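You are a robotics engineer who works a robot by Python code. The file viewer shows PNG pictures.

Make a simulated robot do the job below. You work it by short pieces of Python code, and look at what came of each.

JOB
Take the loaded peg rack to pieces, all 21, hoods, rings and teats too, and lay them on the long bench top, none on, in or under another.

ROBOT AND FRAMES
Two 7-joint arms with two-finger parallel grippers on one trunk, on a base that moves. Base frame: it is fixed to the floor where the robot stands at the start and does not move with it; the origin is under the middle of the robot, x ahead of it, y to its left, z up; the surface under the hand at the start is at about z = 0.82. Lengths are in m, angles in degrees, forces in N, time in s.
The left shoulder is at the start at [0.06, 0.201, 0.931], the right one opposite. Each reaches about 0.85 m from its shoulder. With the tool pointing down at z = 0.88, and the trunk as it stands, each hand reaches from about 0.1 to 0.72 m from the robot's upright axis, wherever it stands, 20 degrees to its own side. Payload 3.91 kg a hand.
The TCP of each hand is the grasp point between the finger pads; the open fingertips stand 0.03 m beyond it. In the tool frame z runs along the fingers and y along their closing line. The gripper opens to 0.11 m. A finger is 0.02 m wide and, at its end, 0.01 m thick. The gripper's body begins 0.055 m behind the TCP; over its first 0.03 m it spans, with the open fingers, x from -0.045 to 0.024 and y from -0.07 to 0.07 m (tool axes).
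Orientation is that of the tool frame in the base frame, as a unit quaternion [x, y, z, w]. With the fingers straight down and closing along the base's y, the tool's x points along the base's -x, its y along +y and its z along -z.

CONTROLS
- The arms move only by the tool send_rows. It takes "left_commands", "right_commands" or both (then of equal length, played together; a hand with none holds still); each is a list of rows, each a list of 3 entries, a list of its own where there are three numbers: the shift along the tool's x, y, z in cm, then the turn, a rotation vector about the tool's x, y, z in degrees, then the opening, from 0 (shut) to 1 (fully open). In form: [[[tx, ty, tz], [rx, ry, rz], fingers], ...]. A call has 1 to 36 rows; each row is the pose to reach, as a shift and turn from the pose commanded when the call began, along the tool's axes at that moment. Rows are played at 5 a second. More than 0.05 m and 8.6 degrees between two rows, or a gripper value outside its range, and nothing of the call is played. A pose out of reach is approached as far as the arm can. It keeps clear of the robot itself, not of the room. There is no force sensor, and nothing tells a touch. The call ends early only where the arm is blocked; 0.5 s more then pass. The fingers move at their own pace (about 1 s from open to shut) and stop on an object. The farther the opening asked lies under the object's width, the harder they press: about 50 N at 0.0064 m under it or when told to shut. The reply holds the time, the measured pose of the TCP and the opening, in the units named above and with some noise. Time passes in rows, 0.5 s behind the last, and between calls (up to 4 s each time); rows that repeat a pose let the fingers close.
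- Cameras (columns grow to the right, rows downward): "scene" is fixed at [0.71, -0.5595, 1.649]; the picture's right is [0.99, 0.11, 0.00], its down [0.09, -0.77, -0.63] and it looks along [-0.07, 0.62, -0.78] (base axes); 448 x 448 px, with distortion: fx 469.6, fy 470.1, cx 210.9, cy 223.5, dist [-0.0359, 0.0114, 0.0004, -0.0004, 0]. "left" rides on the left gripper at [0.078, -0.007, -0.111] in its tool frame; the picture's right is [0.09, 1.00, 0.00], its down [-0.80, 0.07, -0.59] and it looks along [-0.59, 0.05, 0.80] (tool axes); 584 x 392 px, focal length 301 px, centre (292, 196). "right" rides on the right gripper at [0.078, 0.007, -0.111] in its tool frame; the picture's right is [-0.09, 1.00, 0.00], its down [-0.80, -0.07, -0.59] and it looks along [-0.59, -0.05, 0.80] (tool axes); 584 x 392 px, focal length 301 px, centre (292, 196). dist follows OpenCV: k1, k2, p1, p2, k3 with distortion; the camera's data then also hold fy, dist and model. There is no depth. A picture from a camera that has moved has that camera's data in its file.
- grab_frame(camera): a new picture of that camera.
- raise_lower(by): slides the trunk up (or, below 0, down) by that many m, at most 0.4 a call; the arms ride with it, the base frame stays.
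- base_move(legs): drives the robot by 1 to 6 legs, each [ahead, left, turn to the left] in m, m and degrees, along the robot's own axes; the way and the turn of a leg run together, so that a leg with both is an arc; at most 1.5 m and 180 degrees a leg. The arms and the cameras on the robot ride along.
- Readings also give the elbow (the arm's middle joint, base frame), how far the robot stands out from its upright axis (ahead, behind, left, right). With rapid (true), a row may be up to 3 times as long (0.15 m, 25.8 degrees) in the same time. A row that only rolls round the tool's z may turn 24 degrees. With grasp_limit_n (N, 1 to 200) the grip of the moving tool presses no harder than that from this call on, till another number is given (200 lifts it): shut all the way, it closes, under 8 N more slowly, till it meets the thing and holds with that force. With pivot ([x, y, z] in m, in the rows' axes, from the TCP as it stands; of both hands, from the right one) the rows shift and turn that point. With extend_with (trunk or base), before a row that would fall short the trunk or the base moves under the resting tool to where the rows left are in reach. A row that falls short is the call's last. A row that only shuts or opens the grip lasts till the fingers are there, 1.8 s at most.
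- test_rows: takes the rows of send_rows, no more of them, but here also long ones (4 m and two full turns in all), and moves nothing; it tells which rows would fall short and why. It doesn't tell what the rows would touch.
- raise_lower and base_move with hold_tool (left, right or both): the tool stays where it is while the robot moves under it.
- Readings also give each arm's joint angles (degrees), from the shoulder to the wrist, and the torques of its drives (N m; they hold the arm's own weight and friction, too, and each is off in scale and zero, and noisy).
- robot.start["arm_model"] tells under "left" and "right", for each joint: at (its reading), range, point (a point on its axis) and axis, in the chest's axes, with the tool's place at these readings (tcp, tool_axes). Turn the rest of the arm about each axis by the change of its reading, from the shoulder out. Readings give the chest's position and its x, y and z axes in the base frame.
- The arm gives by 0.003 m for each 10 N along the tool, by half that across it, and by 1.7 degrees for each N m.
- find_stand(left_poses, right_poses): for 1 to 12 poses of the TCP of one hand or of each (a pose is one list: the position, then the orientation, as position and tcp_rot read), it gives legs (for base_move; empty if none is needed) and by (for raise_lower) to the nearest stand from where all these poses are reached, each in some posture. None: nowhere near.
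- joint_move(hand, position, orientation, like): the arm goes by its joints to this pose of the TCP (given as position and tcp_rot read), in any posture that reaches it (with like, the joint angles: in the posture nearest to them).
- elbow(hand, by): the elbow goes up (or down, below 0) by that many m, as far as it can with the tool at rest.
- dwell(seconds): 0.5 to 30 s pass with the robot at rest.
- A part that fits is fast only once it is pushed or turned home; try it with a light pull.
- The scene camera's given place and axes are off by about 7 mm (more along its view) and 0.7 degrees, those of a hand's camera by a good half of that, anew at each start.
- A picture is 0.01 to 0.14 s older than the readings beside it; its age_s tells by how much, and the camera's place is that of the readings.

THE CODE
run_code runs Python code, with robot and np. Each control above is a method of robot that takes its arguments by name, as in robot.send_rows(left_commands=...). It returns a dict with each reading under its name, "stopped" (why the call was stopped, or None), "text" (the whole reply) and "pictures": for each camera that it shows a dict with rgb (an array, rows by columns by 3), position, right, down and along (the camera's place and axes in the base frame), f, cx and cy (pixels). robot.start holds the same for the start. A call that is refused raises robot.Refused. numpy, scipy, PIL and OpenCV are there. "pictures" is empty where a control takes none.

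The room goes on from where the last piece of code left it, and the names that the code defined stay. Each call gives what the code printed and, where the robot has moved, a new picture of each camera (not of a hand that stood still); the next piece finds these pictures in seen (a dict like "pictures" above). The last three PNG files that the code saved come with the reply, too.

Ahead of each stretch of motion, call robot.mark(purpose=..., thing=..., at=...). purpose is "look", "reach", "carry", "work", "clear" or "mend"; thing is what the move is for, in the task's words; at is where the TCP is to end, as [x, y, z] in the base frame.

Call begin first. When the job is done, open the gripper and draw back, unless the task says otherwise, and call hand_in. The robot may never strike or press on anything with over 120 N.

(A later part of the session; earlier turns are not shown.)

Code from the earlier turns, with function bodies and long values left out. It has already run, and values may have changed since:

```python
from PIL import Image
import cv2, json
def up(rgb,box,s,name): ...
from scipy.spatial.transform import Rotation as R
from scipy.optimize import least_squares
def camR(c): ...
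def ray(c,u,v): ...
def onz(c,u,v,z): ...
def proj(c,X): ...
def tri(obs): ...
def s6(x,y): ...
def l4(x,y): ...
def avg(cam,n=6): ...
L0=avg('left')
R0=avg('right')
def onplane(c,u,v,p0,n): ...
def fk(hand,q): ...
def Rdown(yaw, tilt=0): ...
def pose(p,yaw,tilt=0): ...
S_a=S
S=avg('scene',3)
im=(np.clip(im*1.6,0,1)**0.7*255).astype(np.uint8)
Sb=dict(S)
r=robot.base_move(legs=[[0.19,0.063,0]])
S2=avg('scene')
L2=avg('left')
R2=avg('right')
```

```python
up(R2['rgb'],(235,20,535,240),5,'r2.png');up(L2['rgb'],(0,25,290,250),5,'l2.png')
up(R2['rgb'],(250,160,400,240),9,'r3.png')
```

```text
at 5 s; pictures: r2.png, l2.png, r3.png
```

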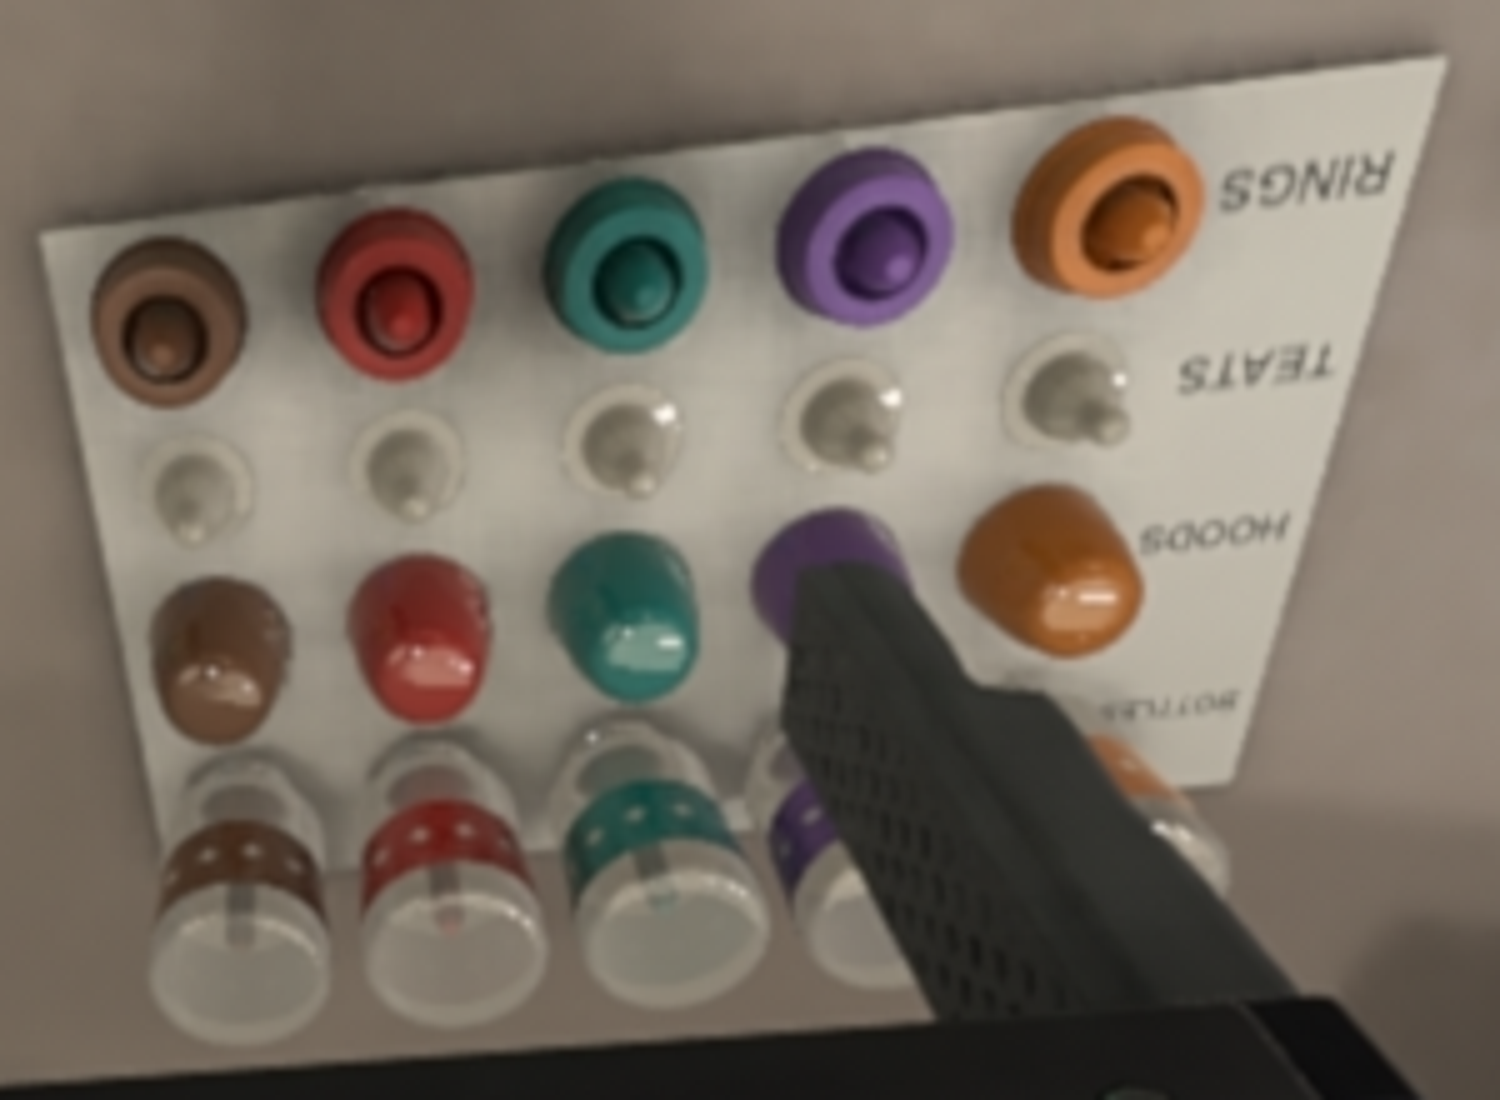

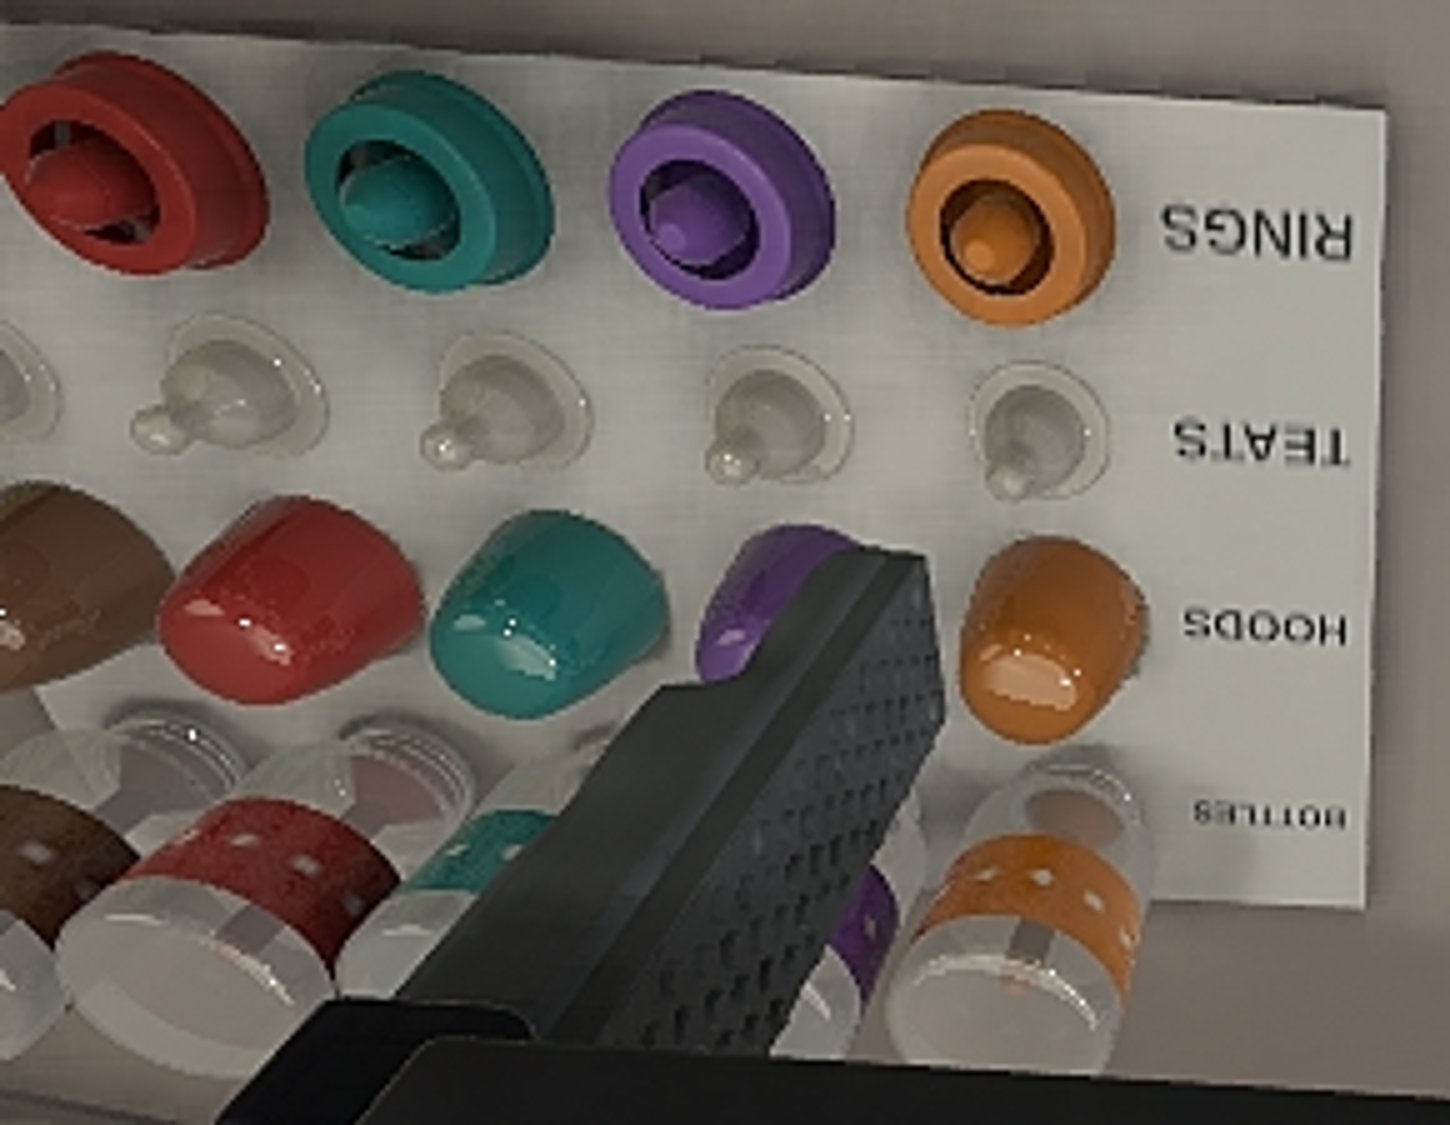

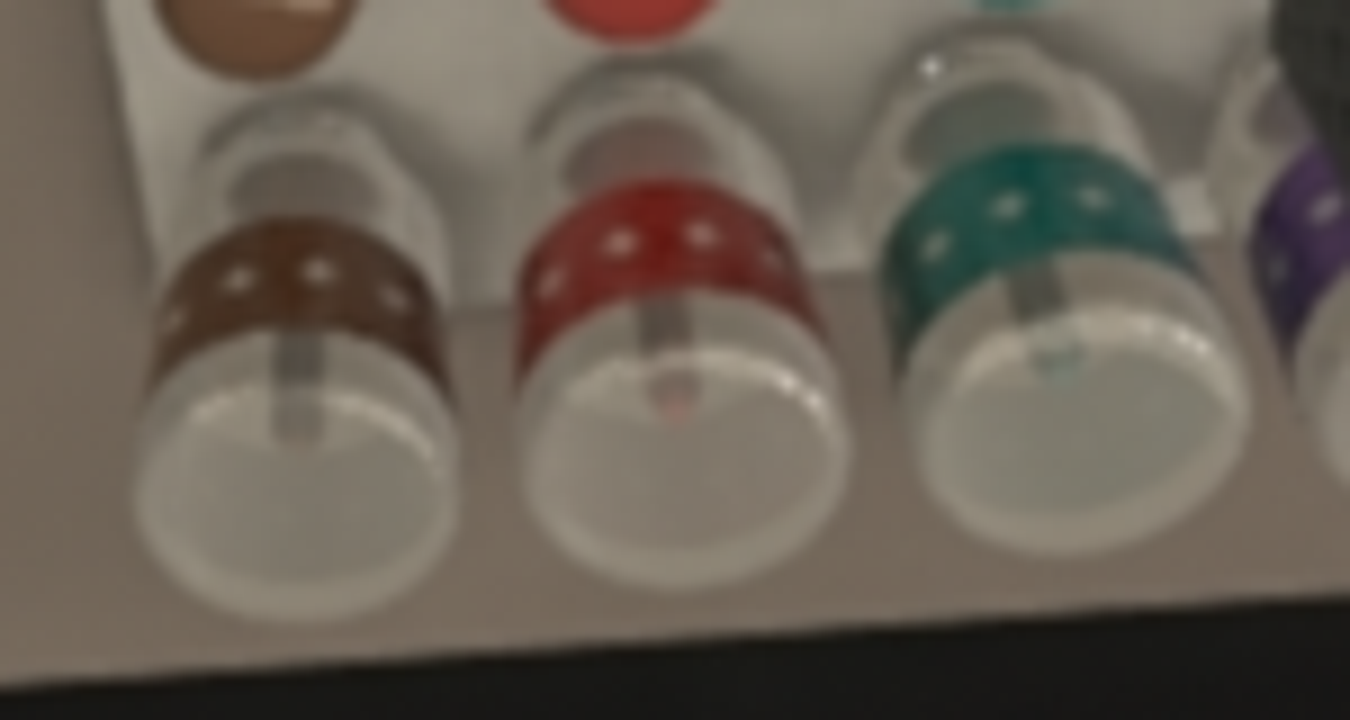

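```python
def zz(ox,oy,s): return lambda x,y:(ox+x/s-0.5,oy+y/s-0.5)
cols=['br','rd','te','pu','or']
OBS=[] # (cam name, view dict, point name,u,v,sigma)
def add(cn,c,f,d,sg=0.5):
    for k,p in d.items(): OBS.append((cn,c,k,*f(*p[:2]),p[2] if len(p)>2 else sg))
add('scene',S_a,zz(205,160,7),dict(FL=(140,103),FR=(50,1062),BR=(868,1115),ring_or=(205,245),ring_pu=(193,393),ring_te=(182,558),ring_rd=(169,735),ring_br=(155,927),
 teat_or=(364,228,1),teat_pu=(358,382),teat_te=(354,548),teat_rd=(346,730),teat_br=(340,922),bot_or=(749,117,1),bot_pu=(765,270,1),bot_te=(778,439,1),bot_rd=(790,622,1),bot_br=(803,820,1)))
add('right',R2,zz(235,20,5),dict(FR=(41,235),FL=(1446,57),BL=(1231,780),ring_br=(165,338),ring_rd=(400,310),ring_te=(638,280),ring_pu=(880,253),ring_or=(1130,222),
 teat_br=(192,528),teat_rd=(415,502),teat_te=(642,480),teat_pu=(873,452),teat_or=(1108,425),bot_br=(240,975,1),bot_rd=(455,955,1),bot_te=(672,935,1),peg_br=(241,938),peg_rd=(452,918),peg_te=(664,896)))
add('left',L2,zz(0,25,5),dict(FL=(1386,111),BL=(1365,908),ring_rd=(93,189),ring_te=(399,206),ring_pu=(698,220),ring_or=(996,236),teat_rd=(157,428),teat_te=(445,445),teat_pu=(730,464),teat_or=(1008,480),bot_rd=(195,995,1.5),bot_or=(1000,1025,1.5)))
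add('left',L0,zz(40,140,4),dict(FL=(1099,182),FR=(71,134),ring_or=(866,262),ring_pu=(692,255),ring_br=(152,232),teat_te=(528,374),teat_pu=(697,381),teat_or=(866,386)))
add('right',R0,zz(280,120,4),dict(FR=(80,217),FL=(981,123),ring_br=(161,286),ring_rd=(310,272),ring_or=(780,225),teat_br=(171,396),teat_rd=(315,382),teat_te=(462,368)))
add('scene',S_a,zz(285,235,12),dict(peg_rd=(368,232,1),peg_br=(385,575,1.5)))
# nominal cameras in the tool frame
TC={'left':dict(position=np.array([0.078,-0.007,-0.111]),right=[0.0878,0.9961,0],down=[-0.8018,0.0707,-0.5934],along=[-0.5911,0.0521,0.8049],f=301.,cx=292.,cy=196.),
    'right':dict(position=np.array([0.078,0.007,-0.111]),right=[-0.0878,0.9961,0],down=[-0.8018,-0.0707,-0.5934],along=[-0.5911,-0.0521,0.8049],f=301.,cx=292.,cy=196.)}
for h in TC:
    print(h,proj(TC[h],[[x,y,0.03] for y in(-0.055,0.055) for x in (0.01,-0.01)]))
up(L2['rgb'],(140,120,440,200),5,'l2.png');up(R2['rgb'],(150,120,450,200),5,'r2.png')
up(S2['rgb'],(175,130,255,220),10,'s.png')
```

```text
left [[184.9191 131.2159]
 [189.4421 165.5253]
 [399.0173 148.4971]
 [388.3867 180.4304]]
right [[184.9827 148.4971]
 [195.6133 180.4304]
 [399.0809 131.2159]
 [394.5579 165.5253]]
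at 5 s; pictures: l2.png, r2.png, s.png
```

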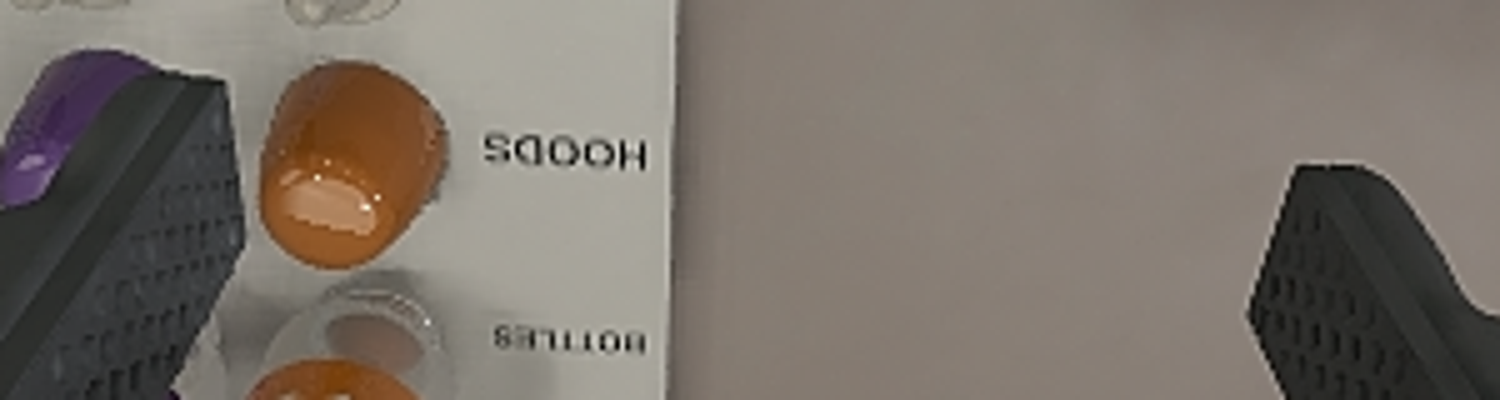

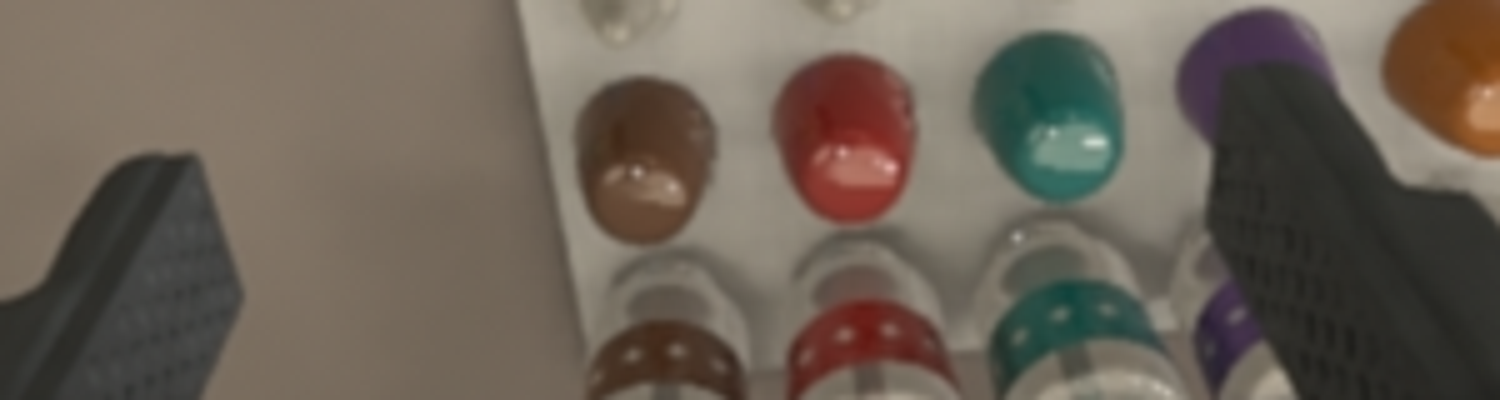

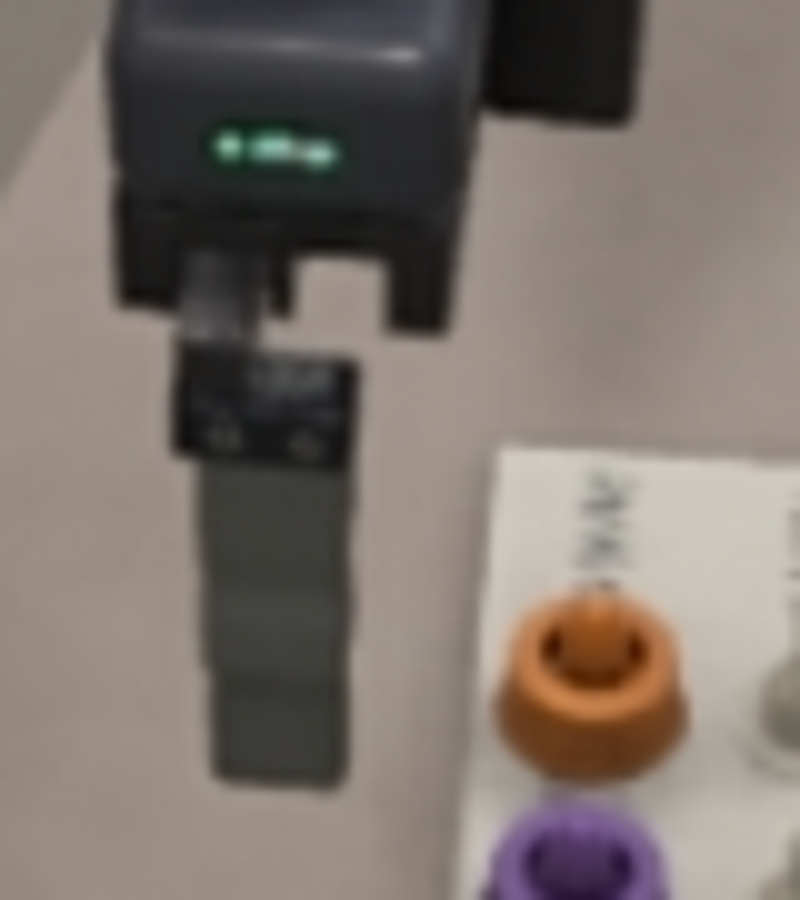

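```python
FOBS=[]
for h,f,pts in [('left',zz(140,120,5),[(225,82),(245,243),(1298,166),(1248,318)]),('right',zz(150,120,5),[(195,153),(243,293),(1224,70),(1208,215)])]:
    for (x,y),p in zip([(x,y) for y in(-0.055,0.055) for x in (0.009,-0.009)],pts):
        FOBS.append((h,np.array([x,y,0.03]),*f(*p),1.0))
KOBS=[('scene',S2,np.array([0.6473,-0.046,1.1615])+R.from_quat([-0.003,1,-0.001,-0.001]).apply([0,-0.063,0.03]),*zz(175,130,10)(280,785),1.0),
      ('scene',S,np.array([0.4594,-0.1121,1.1593])+R.from_quat([0,1,0,-0.001]).apply([0,-0.063,0.03]),*zz(0,40,3)(199,576),1.0)]
CAL={k:np.zeros(6) for k in['scene','left','right']}
def corr(c,d):
    M=camR(c);c2=dict(c);c2['position']=np.array(c['position'])+M@d[:3]
    M2=M@R.from_rotvec(d[3:]).as_matrix();c2['right'],c2['down'],c2['along']=M2.T;return c2
def bundle(verbose=True):
    names=sorted({o[2] for o in OBS});names=[n for n in names if sum(o[2]==n for o in OBS)>=2]
    X0=np.array([tri([(o[1],o[3],o[4]) for o in OBS if o[2]==n])[0] for n in names])
    views=[];
    for o in OBS:
        if o[0]!='scene' and not any(o[1] is v for v in views): views.append(o[1])
    vi=lambda c:[i for i,v in enumerate(views) if v is c][0]
    cn=['scene','left','right'];nv=len(views)
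    sg={'scene':np.array([.004,.004,.008]+[np.radians(.5)]*3),'left':np.array([.0022,.0022,.0045]+[np.radians(.3)]*3)};sg['right']=sg['left']
    sv=np.array([.0005]*3+[np.radians(.08)]*3)
    def res(x):
        D={k:x[6*i:6*i+6] for i,k in enumerate(cn)};V=x[18:18+6*nv].reshape(-1,6);X=x[18+6*nv:].reshape(-1,3);r=[]
        cache={}
        for k,c,n,u,v,s in OBS:
            if n not in names: continue
            if id(c) not in cache: cache[id(c)]=corr(c,D[k]+(V[vi(c)] if k!='scene' else 0))
            r+=list((proj(cache[id(c)],X[names.index(n)])[0]-[u,v])/s)
        for h,p,u,v,s in FOBS: r+=list((proj(corr(TC[h],D[h]),p)[0]-[u,v])/s)
        for k,c,p,u,v,s in KOBS: r+=list((proj(corr(c,D[k]),p)[0]-[u,v])/s)
        for k in cn: r+=list(D[k]/sg[k])
        r+=list((V/sv).ravel())
        for grp in(['FL','FR','BL','BR'],['ring_'+c for c in cols],['teat_'+c for c in cols],['bot_'+c for c in cols]):
            z=np.array([X[names.index(n),2] for n in grp if n in names]);r+=list((z-z.mean())/0.0005)
        return np.array(r)
    s=least_squares(res,np.r_[np.zeros(18+6*nv),X0.ravel()],x_scale=0.001,loss='soft_l1',f_scale=2)
    for i,k in enumerate(cn): CAL[k]=s.x[6*i:6*i+6];print(k,CAL[k][:3]*1000,np.degrees(CAL[k][3:]))
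    print('rms',np.sqrt(np.mean(s.fun**2)),np.abs(s.fun).max())
    PT=dict(zip(names,s.x[18+6*nv:].reshape(-1,3)))
    if verbose:
        for n in names: print(n,PT[n])
    return PT
OBS.append(('scene',S_a,'BL',0,0,1e4));OBS.pop()
PT=bundle()
def cc(name,c): return corr(c,CAL[name])
print('BR',onz(cc('scene',S_a),*zz(205,160,7)(868,1115),PT['FL'][2]),'bot_pu',onz(cc('scene',S_a),*zz(205,160,7)(765,270),PT['bot_rd'][2]))
print('shelf corner',tri([(cc('scene',S_a),840/2.4,268/2.4),(cc('right',R2),1115/2,535/2)]))
```

```text
scene [ 1.4568 -4.7768 -8.2876] [-0.1019  0.0678 -0.1871]
left [ 0.1766 -1.5211  1.1444] [ 0.1377 -0.0488  0.0849]
right [-0.773   1.5998 -5.8512] [0.1949 0.3187 0.1369]
rms 0.42917104957410324 1.3002640409704702
BL [0.8816 0.2751 0.8255]
FL [0.6511 0.2674 0.8254]
FR [ 0.6638 -0.1149  0.8253]
bot_br [ 0.8583 -0.0754  0.9246]
bot_or [0.8492 0.1865 0.9245]
bot_rd [ 0.8568 -0.0098  0.9245]
bot_te [0.8545 0.0548 0.9245]
peg_br [ 0.8571 -0.0758  0.908 ]
peg_rd [ 0.8558 -0.0097  0.9068]
ring_br [ 0.6892 -0.0815  0.8474]
ring_or [0.6807 0.1819 0.8472]
ring_pu [0.6831 0.1161 0.8473]
ring_rd [ 0.6879 -0.0156  0.8473]
ring_te [0.6856 0.0505 0.8473]
teat_br [ 0.7413 -0.0797  0.8595]
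teat_or [0.733  0.1832 0.8594]
teat_pu [0.7351 0.1176 0.8595]
teat_rd [ 0.7387 -0.0143  0.8595]
teat_te [0.7372 0.0516 0.8595]
BR [ 0.8938 -0.1049  0.8254] bot_pu [0.8524 0.1211 0.9245]
shelf corner (array([0.9205, 0.3033, 1.0086]), [[-0.5, 2.5], [4.6, 2.6]])
at 5 s; pictures: none, as the robot has not moved
```

```python
ZB=0.8254
ringxy={c:PT['ring_'+c][:2] for c in cols};teatxy={c:PT['teat_'+c][:2] for c in cols}
botxy={c:PT['bot_'+c][:2] for c in cols if c!='pu'};botxy['pu']=np.array([0.852,0.1207])
ex=np.array([0.9994,0.0335])
hoodxy={c:ringxy[c]+ex*0.106 for c in cols}
PROF=dict(ring=[(0,.023),(.003,.023),(.022,.0205),(.022,.0125)],teat=[(0,.018),(.002,.018),(.010,.011),(.034,.005)],hood=[(0,.024),(.02,.0225),(.04,.0185),(.05,.012)],bot=[(0,.018),(.03,.027),(.048,.027),(.08,.027),(.097,.027)])
def circ(xy,z,r,n=40):
    a=np.linspace(0,2*np.pi,n);return np.c_[xy[0]+r*np.cos(a),xy[1]+r*np.sin(a),np.full(n,z)]
def overlay(name,c,box,s,curves,fn):
    im=np.array(Image.fromarray(c['rgb']).crop(box).resize((int((box[2]-box[0])*s),int((box[3]-box[1])*s)),Image.BICUBIC))
    k=cc(name,c)
    for cv in curves:
        if ((cv-k['position'])@k['along']).min()<0.02: continue
        p=(proj(k,cv)+0.5-np.array(box[:2]))*s-0.5
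        cv2.polylines(im,[(p*16).round().astype(np.int32)],False,(255,255,0),1,cv2.LINE_AA,4)
    Image.fromarray(im).save(fn)
XY=dict(ring=ringxy,teat=teatxy,hood=hoodxy,bot=botxy)
def model(kinds=('ring','teat','hood','bot'),cs=cols): return [circ(XY[k][c],ZB+h,r) for k in kinds for c in cs for h,r in PROF[k]]
overlay('left',L2,(0,25,290,250),5,model(cs=['rd','or']),'l2.png')
overlay('right',R2,(235,20,535,240),5,model(cs=['br','te','or']),'r2.png')
overlay('scene',S_a,(205,160,345,325),7,model(cs=['br','te','or']),'s.png')
# bench height by texture match between hand views
def ortho(name,c,z,xr,yr,res=0.002):
    xs=np.arange(*xr,res);ys=np.arange(*yr,res);X,Y=np.meshgrid(xs,ys,indexing='ij')
    p=proj(cc(name,c),np.c_[X.ravel(),Y.ravel(),np.full(X.size,z)]).astype(np.float32)
    return cv2.remap(c['rgb'].astype(np.float32),p[:,0].reshape(X.shape),p[:,1].reshape(X.shape),cv2.INTER_LINEAR)
def hp(a):
    a=a.mean(2);return cv2.GaussianBlur(a,(0,0),1.2)-cv2.GaussianBlur(a,(0,0),6)
for nm,(a,b,xr,yr) in dict(SL=(('scene',S_a),('left',L0),(0.53,0.63),(0.12,0.30)),SR=(('scene',S_a),('right',R0),(0.49,0.61),(-0.10,0.15)),LL=(('left',L0),('left',L2),(0.62,0.74),(0.30,0.36)),SL2=(('scene',S_a),('left',L2),(0.62,0.80),(0.30,0.55))).items():
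    out=[]
    for z in np.arange(0.80,0.835,0.002):
        A=hp(ortho(*a,z,xr,yr));B=hp(ortho(*b,z,xr,yr));out.append((round(z,3),round(float(np.corrcoef(A.ravel(),B.ravel())[0,1]),2)))
    print(nm,sorted(out,key=lambda t:-t[1])[:5])
```

```text
SL [(np.float64(0.818), 0.9), (np.float64(0.816), 0.88), (np.float64(0.82), 0.84), (np.float64(0.814), 0.79), (np.float64(0.822), 0.71)]
SR [(np.float64(0.806), 0.56), (np.float64(0.804), 0.54), (np.float64(0.808), 0.53), (np.float64(0.802), 0.48), (np.float64(0.8), 0.43)]
LL [(np.float64(0.818), 0.31), (np.float64(0.82), 0.31), (np.float64(0.822), 0.31), (np.float64(0.816), 0.3), (np.float64(0.814), 0.29)]
SL2 [(np.float64(0.822), 0.11), (np.float64(0.824), 0.11), (np.float64(0.826), 0.11), (np.float64(0.82), 0.1), (np.float64(0.828), 0.1)]
at 5 s; pictures: l2.png, r2.png, s.png
```

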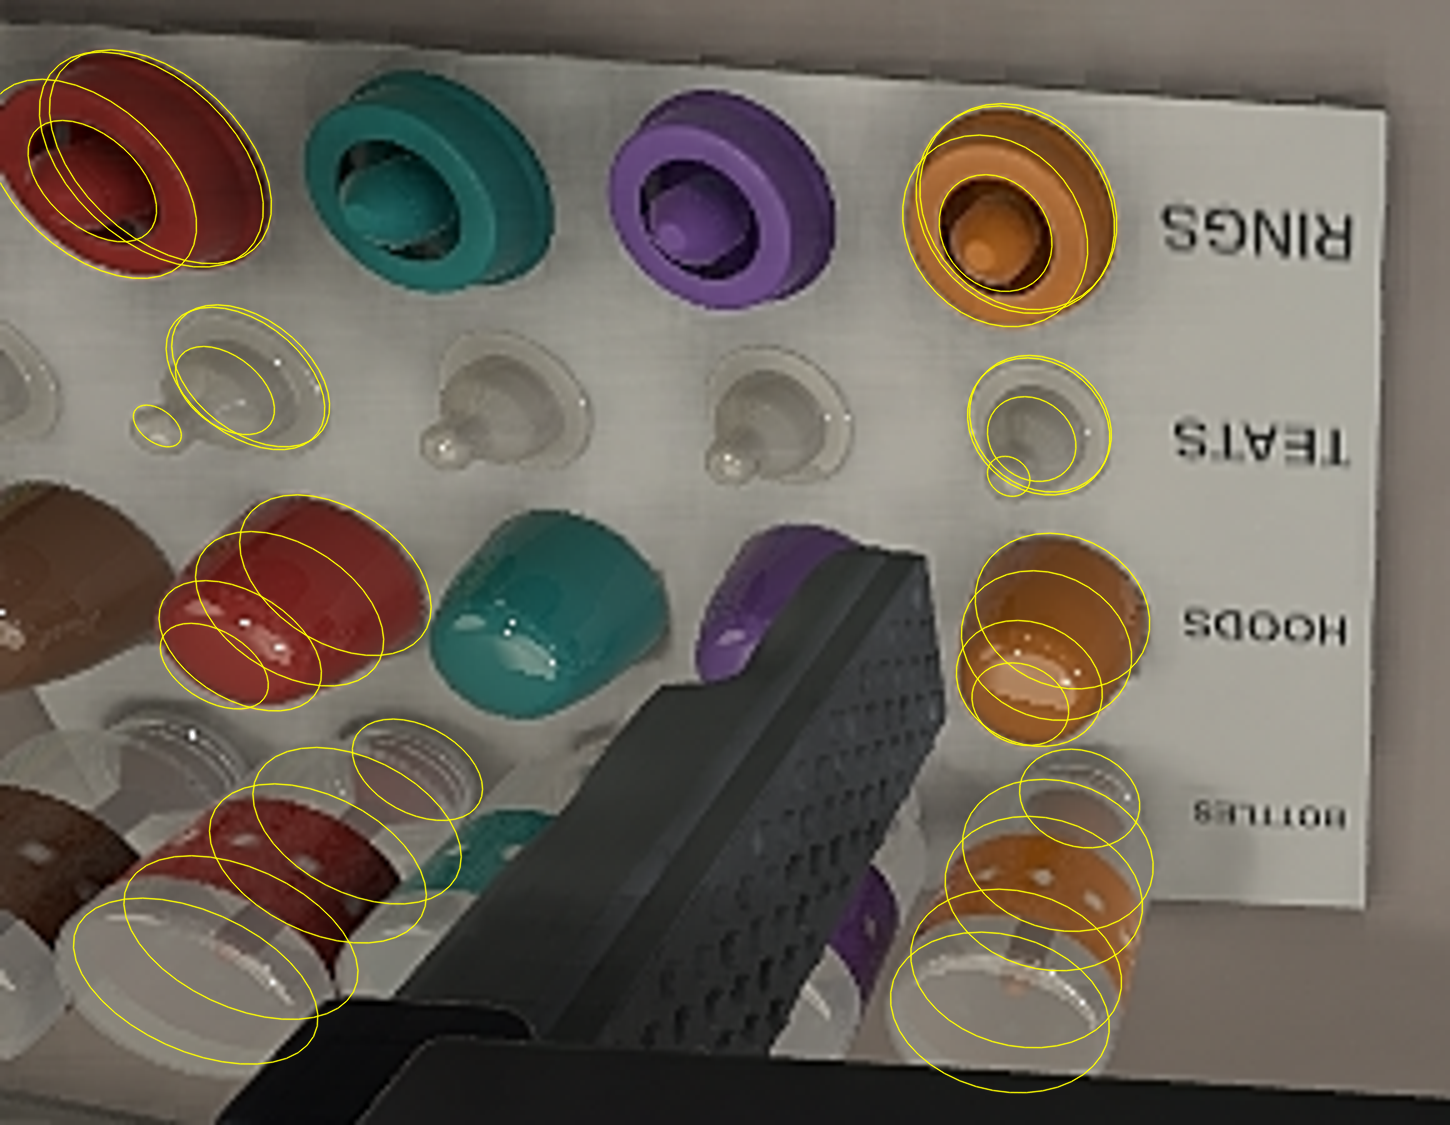

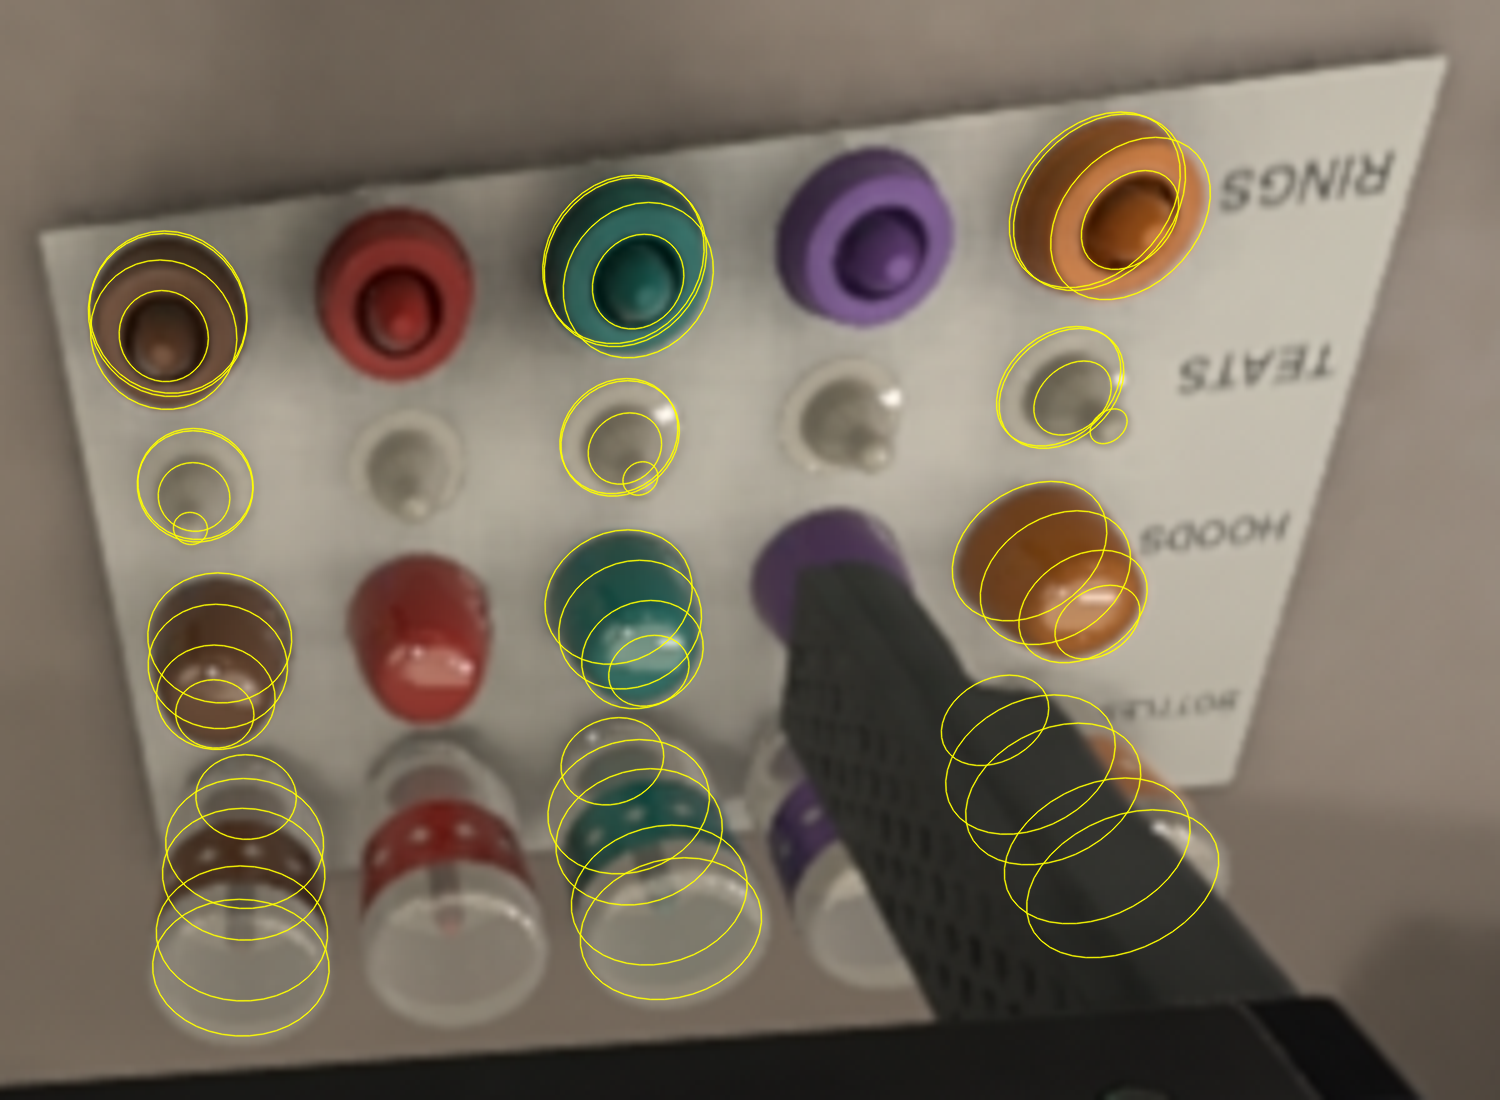

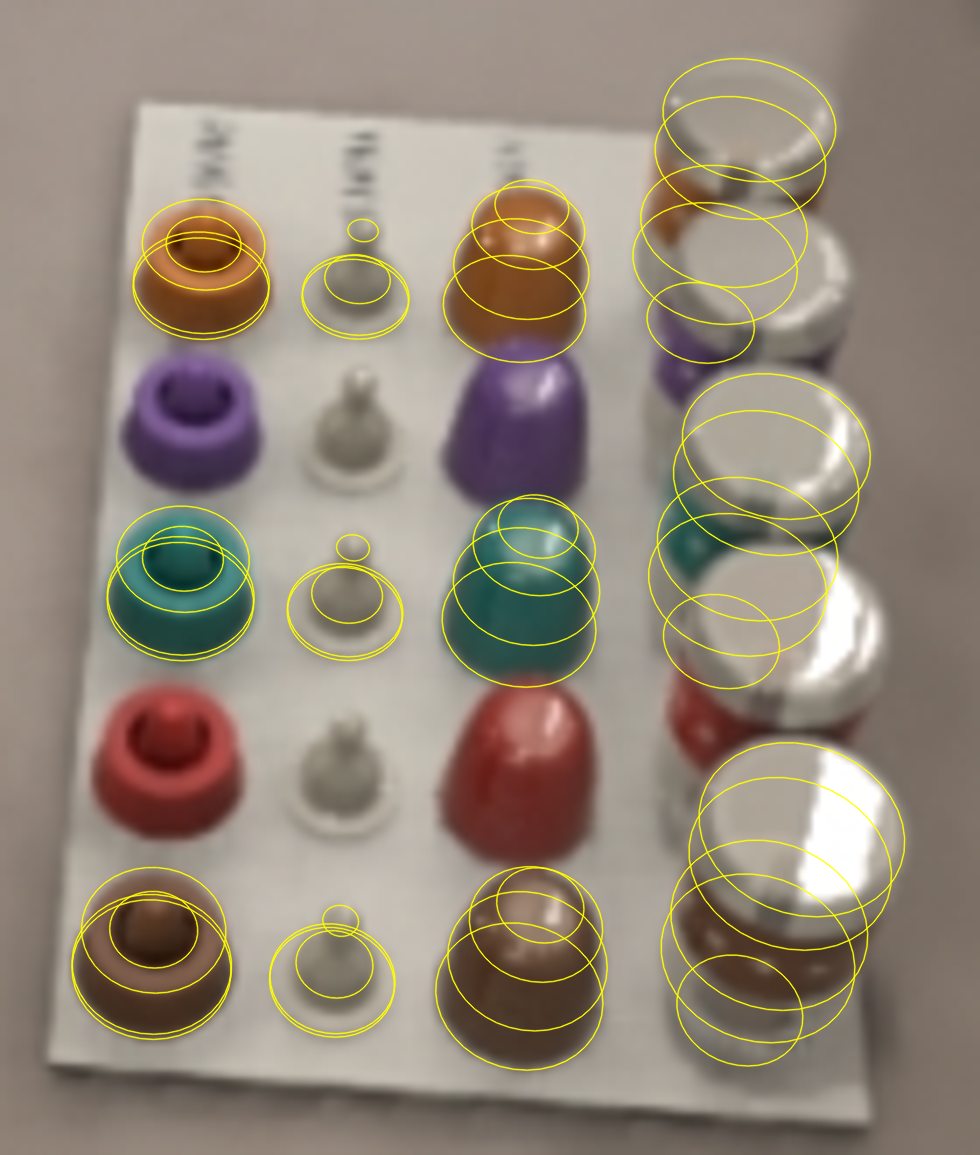

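```python
from scipy.spatial.transform import Slerp
ZT=0.8177
ST={'last':r}
def state():
    g=robot.grab_frame(camera='scene')
    return g if 'left_position' in g else ST['last']
def cur(hand):
    g=ST['last'];return np.array(g[hand+'_position']),R.from_quat(g[hand+'_tcp_rot'])
GRIP={'left':1.0,'right':1.0}
def K(p,yaw=None,tilt=None,w=None,v=0.2,b=0.0):
    # keyframe: place, yaw, tilt, opening (m), top speed of the stretch leading to it, blend radius at it
    return dict(p=np.array(p,float),rot=None if yaw is None else Rdown(yaw,tilt),g=None if w is None else min(1,w/0.11),v=v,b=b)
def plan(p0,r0,g0,keys,acc=0.35):
    ks=[dict(p=p0,rot=r0,g=g0,v=0,b=0)]
    for k in keys:
        k=dict(k)
        if k['rot'] is None:k['rot']=ks[-1]['rot']
        if k['g'] is None:k['g']=ks[-1]['g']
        ks.append(k)
    n=len(ks)-1;Ls=[max(1e-6,np.linalg.norm(ks[i+1]['p']-ks[i]['p'])) for i in range(n)]
    U=np.concatenate([np.linspace(i,i+1,200,endpoint=False) for i in range(n)]+[[n]])
    Pk=np.array([k['p'] for k in ks]);Pp=np.c_[[np.interp(U,range(n+1),Pk[:,j]) for j in range(3)]].T
    for i in range(1,n):
        b=ks[i]['b']
        if b<=0: continue
        a=min(b/Ls[i-1],0.5 if ks[i-1]['b']>0 else 0.95);c=min(b/Ls[i],0.5 if ks[i+1]['b']>0 else 0.95)
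        A=Pk[i]+(Pk[i-1]-Pk[i])*a;C=Pk[i]+(Pk[i+1]-Pk[i])*c
        m=(U>=i-a)&(U<=i+c);t=np.where(U[m]<i,0.5*(U[m]-(i-a))/a,0.5+0.5*(U[m]-i)/c)[:,None]
        Pp[m]=(1-t)**2*A+2*t*(1-t)*Pk[i]+t*t*C
    sl=Slerp(range(n+1),R.concatenate([k['rot'] for k in ks]));Rr=sl(U)
    ds=np.linalg.norm(np.diff(Pp,axis=0),axis=1);da=(Rr[:-1].inv()*Rr[1:]).magnitude()
    ds=np.maximum(np.maximum(ds,da*0.22/np.radians(39)),1e-7)
    vm=np.array([ks[min(int(u)+1,n)]['v'] for u in U]);vm[0]=0.03;vm[-1]=0.015
    for i in range(1,len(U)): vm[i]=min(vm[i],np.sqrt(vm[i-1]**2+2*acc*ds[i-1]))
    for i in range(len(U)-2,-1,-1): vm[i]=min(vm[i],np.sqrt(vm[i+1]**2+2*acc*0.7*ds[i]))
    T=np.r_[0,np.cumsum(ds/((vm[1:]+vm[:-1])/2))];N=int(np.ceil(T[-1]/0.2))
    ts=np.linspace(0,T[-1],N+1)[1:];us=np.clip(np.interp(ts,T,U),0,n)
    return np.c_[[np.interp(ts,T,Pp[:,j]) for j in range(3)]].T,sl(us),np.interp(us,range(n+1),[k['g'] for k in ks])
def torows(p0,r0,Ps,Rs,Gs):
    return [[(r0.inv().apply(p-p0)*100).round(3).tolist(),(r0.inv()*q).as_rotvec(degrees=True).round(3).tolist(),float(np.clip(g,0,1))] for p,q,g in zip(Ps,Rs,Gs)]
def go(hand,keys,then=None,first=None,test=False,**kw):
    p0,r0=cur(hand);g0=GRIP[hand];rows=[]
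    if first is not None: g0=first/0.11;rows.append([[0,0,0],[0,0,0],g0])
    if keys: rows+=torows(p0,r0,*plan(p0,r0,g0,keys))
    if then is not None: rows.append([rows[-1][0] if rows else [0,0,0],rows[-1][1] if rows else [0,0,0],then/0.11])
    if test:
        t=robot.test_rows(**{hand+'_commands':rows});print(len(rows),'rows:',t['text']);return rows
    assert len(rows)<=36,len(rows)
    g=robot.send_rows(**{hand+'_commands':rows},**kw);ST['last']=g;GRIP[hand]=rows[-1][2]
    e=(np.array(g[hand+'_position'])-(keys[-1]['p'] if keys else p0))*1000
    print(hand,len(rows),'rows t',g['time'],'pos',g[hand+'_position'],'err mm',e.round(1),'w',g[hand+'_gripper_width'],'q',g[hand+'_joint angles'],'elbow',g[hand+'_elbow'],'stopped',g['stopped'])
    if g['stopped']: print(g['text']);raise RuntimeError('stopped')
    return g
def lean(yaw): return np.array([np.cos(np.radians(yaw)),np.sin(np.radians(yaw)),0])
Z=np.array([0,0,1.])
gp=np.r_[botxy['br'],0.912]-0.002*lean(60)
keys=[K(gp+0.13*Z-[0.01,0,0],55,14,0.075,b=0.08),K(gp+0.06*Z,60,15,0.07)]
rows=go('right',keys+[K(gp),K(gp+0.11*Z),K((0.83,-0.27,1.02),40,15),K((0.83,-0.27,0.904))][:2],test=True)
for x in go('right',keys,test=True):print(x)
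```

```text
17 rows: every row is in reach
13 rows: every row is in reach
[[-0.766, -0.123, 0.456], [-0.258, -0.501, -2.083], 0.9878115411980309]
[[-2.339, -0.375, 1.394], [-0.787, -1.53, -6.359], 0.9627900280012026]
[[-4.634, -0.743, 2.76], [-1.558, -3.03, -12.595], 0.9262961303277341]
[[-7.045, -1.129, 4.197], [-2.369, -4.606, -19.148], 0.8879466939602055]
[[-9.456, -1.515, 5.633], [-3.18, -6.183, -25.702], 0.8495972575926771]
[[-11.867, -1.902, 7.069], [-3.991, -7.76, -32.255], 0.8112478212251486]
[[-14.241, -2.281, 8.522], [-4.802, -9.336, -38.808], 0.7728983848576201]
[[-16.304, -2.602, 10.112], [-5.612, -10.913, -45.362], 0.7345489484900913]
[[-18.001, -2.854, 11.865], [-6.423, -12.489, -51.915], 0.6961995121225628]
[[-19.59, -3.07, 14.253], [-7.051, -13.284, -55.797], 0.6686792314262919]
[[-20.537, -3.175, 16.595], [-7.468, -13.543, -57.625], 0.6518185591713531]
[[-20.908, -3.198, 18.186], [-7.734, -13.708, -58.786], 0.6411063110354484]
[[-21.018, -3.198, 18.914], [-7.851, -13.781, -59.3], 0.6363636363636365]
at 5 s; pictures: scene
```

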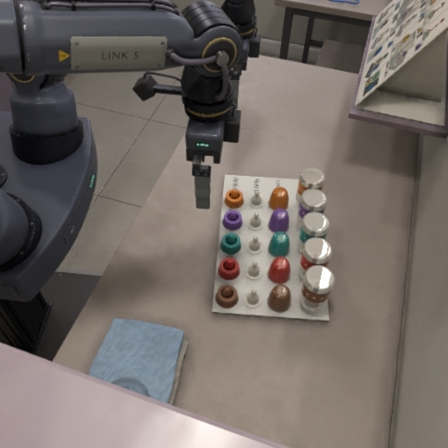

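```python
robot.mark(purpose='reach',thing='brown bottle',at=gp.tolist())
g=go('right',keys)
R3=avg('right',3)
overlay('right',R3,(0,0,584,300),2.5,model(),'r2.png')
up(R3['rgb'],(0,0,584,300),2.5,'r3.png')
```

```text
right 13 rows t 9.0 pos [0.8562, -0.075, 0.9734] err mm [-1.1  2.1  1.4] w 0.074 q [2.4, 60.3, 11.9, 53.5, -20.1, 60.7, -49.0] elbow [0.5415, -0.2002, 1.2717] stopped None
at 9 s; pictures: scene, right, r2.png, r3.png
```

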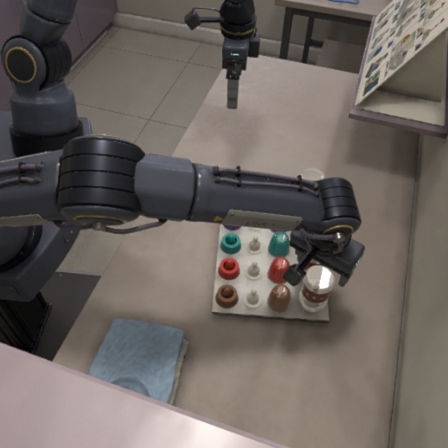

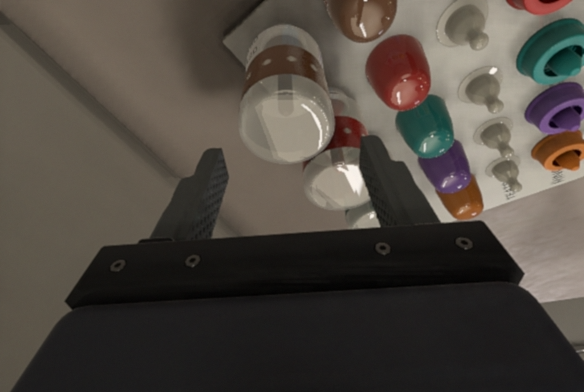

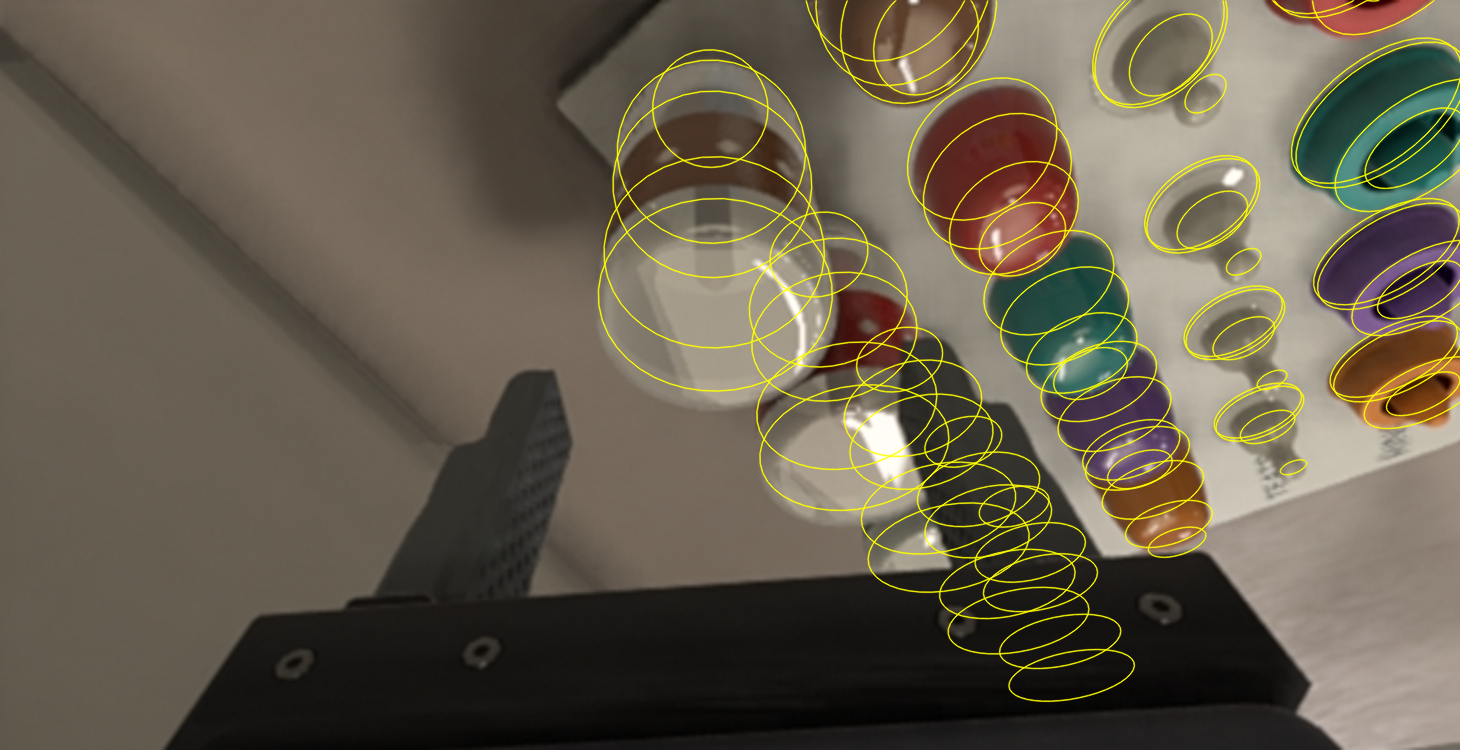

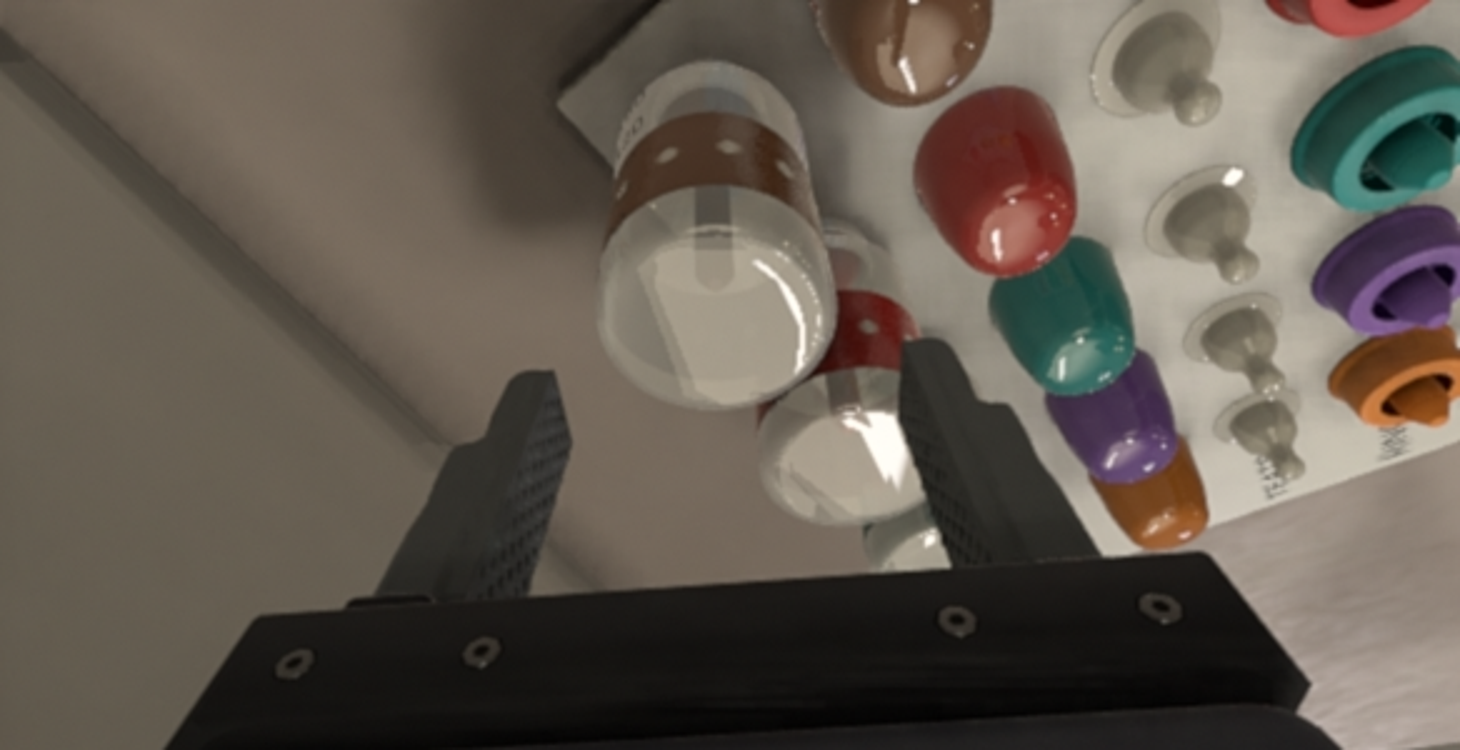

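```python
t=robot.grab_frame(camera='right');print(t.keys(),t['text'])
def toolpose(h,c):
    Rt=camR(c)@camR(TC[h]).T;return np.array(c['position'])-Rt@TC[h]['position'],R.from_matrix(Rt)
p,q=toolpose('right',R3);print(p,(Rdown(60,15).inv()*q).as_rotvec(degrees=True), (Rdown(60,15).inv()*cur('right')[1]).as_rotvec(degrees=True))
print(toolpose('right',R2)[0],toolpose('left',L2)[0])
add('right',R3,zz(0,0,2.5),dict(BR=(558,101),teat_rd=(1197,101),teat_te=(1238,264),teat_pu=(1267,380),teat_or=(1290,467),peg_br=(715,272,1)),0.7)
PT=bundle()
overlay('right',R3,(200,0,450,230),5,[circ(PT['peg_br'][:2],z,r) for z,r in[(0.8254,.017),(0.868,.0272),(0.898,.0272),(0.926,.0272),(0.931,.023),(0.908,.0045)]],'r2.png')
```

```text
dict_keys(['stopped', 'text', 'taken', 'pictures']) taken
[ 0.8559 -0.0755  0.9737] [-0.0335 -0.1721  0.279 ] [-0.1896 -0.258   0.2196]
[ 0.6475 -0.0452  1.1622] [0.6631 0.2857 1.0946]
scene [ 1.3976 -4.9893 -9.5822] [-0.121   0.1165 -0.2162]
left [-0.0657 -1.6987  1.1435] [0.0693 0.0436 0.0391]
right [-0.7613  1.2762 -6.1919] [0.075  0.3345 0.1076]
rms 0.4411386603370765 1.4211202127573586
BL [0.8827 0.276  0.825 ]
BR [ 0.8945 -0.1053  0.8249]
FL [0.6518 0.2679 0.825 ]
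FR [ 0.6647 -0.1149  0.8248]
bot_br [ 0.8596 -0.0752  0.9243]
bot_or [0.8503 0.1871 0.9242]
bot_rd [ 0.8581 -0.0094  0.9242]
bot_te [0.8557 0.0553 0.9242]
peg_br [ 0.8579 -0.0755  0.9088]
peg_rd [ 0.857  -0.0093  0.9067]
ring_br [ 0.6902 -0.0814  0.8469]
ring_or [0.6815 0.1824 0.8468]
ring_pu [0.684  0.1164 0.8468]
ring_rd [ 0.689  -0.0154  0.8467]
ring_te [0.6866 0.0508 0.8468]
teat_br [ 0.7424 -0.0796  0.8591]
teat_or [0.7337 0.1837 0.859 ]
teat_pu [0.7361 0.1179 0.859 ]
teat_rd [ 0.7401 -0.0138  0.859 ]
teat_te [0.7382 0.052  0.8591]
at 9 s; pictures: r2.png
```

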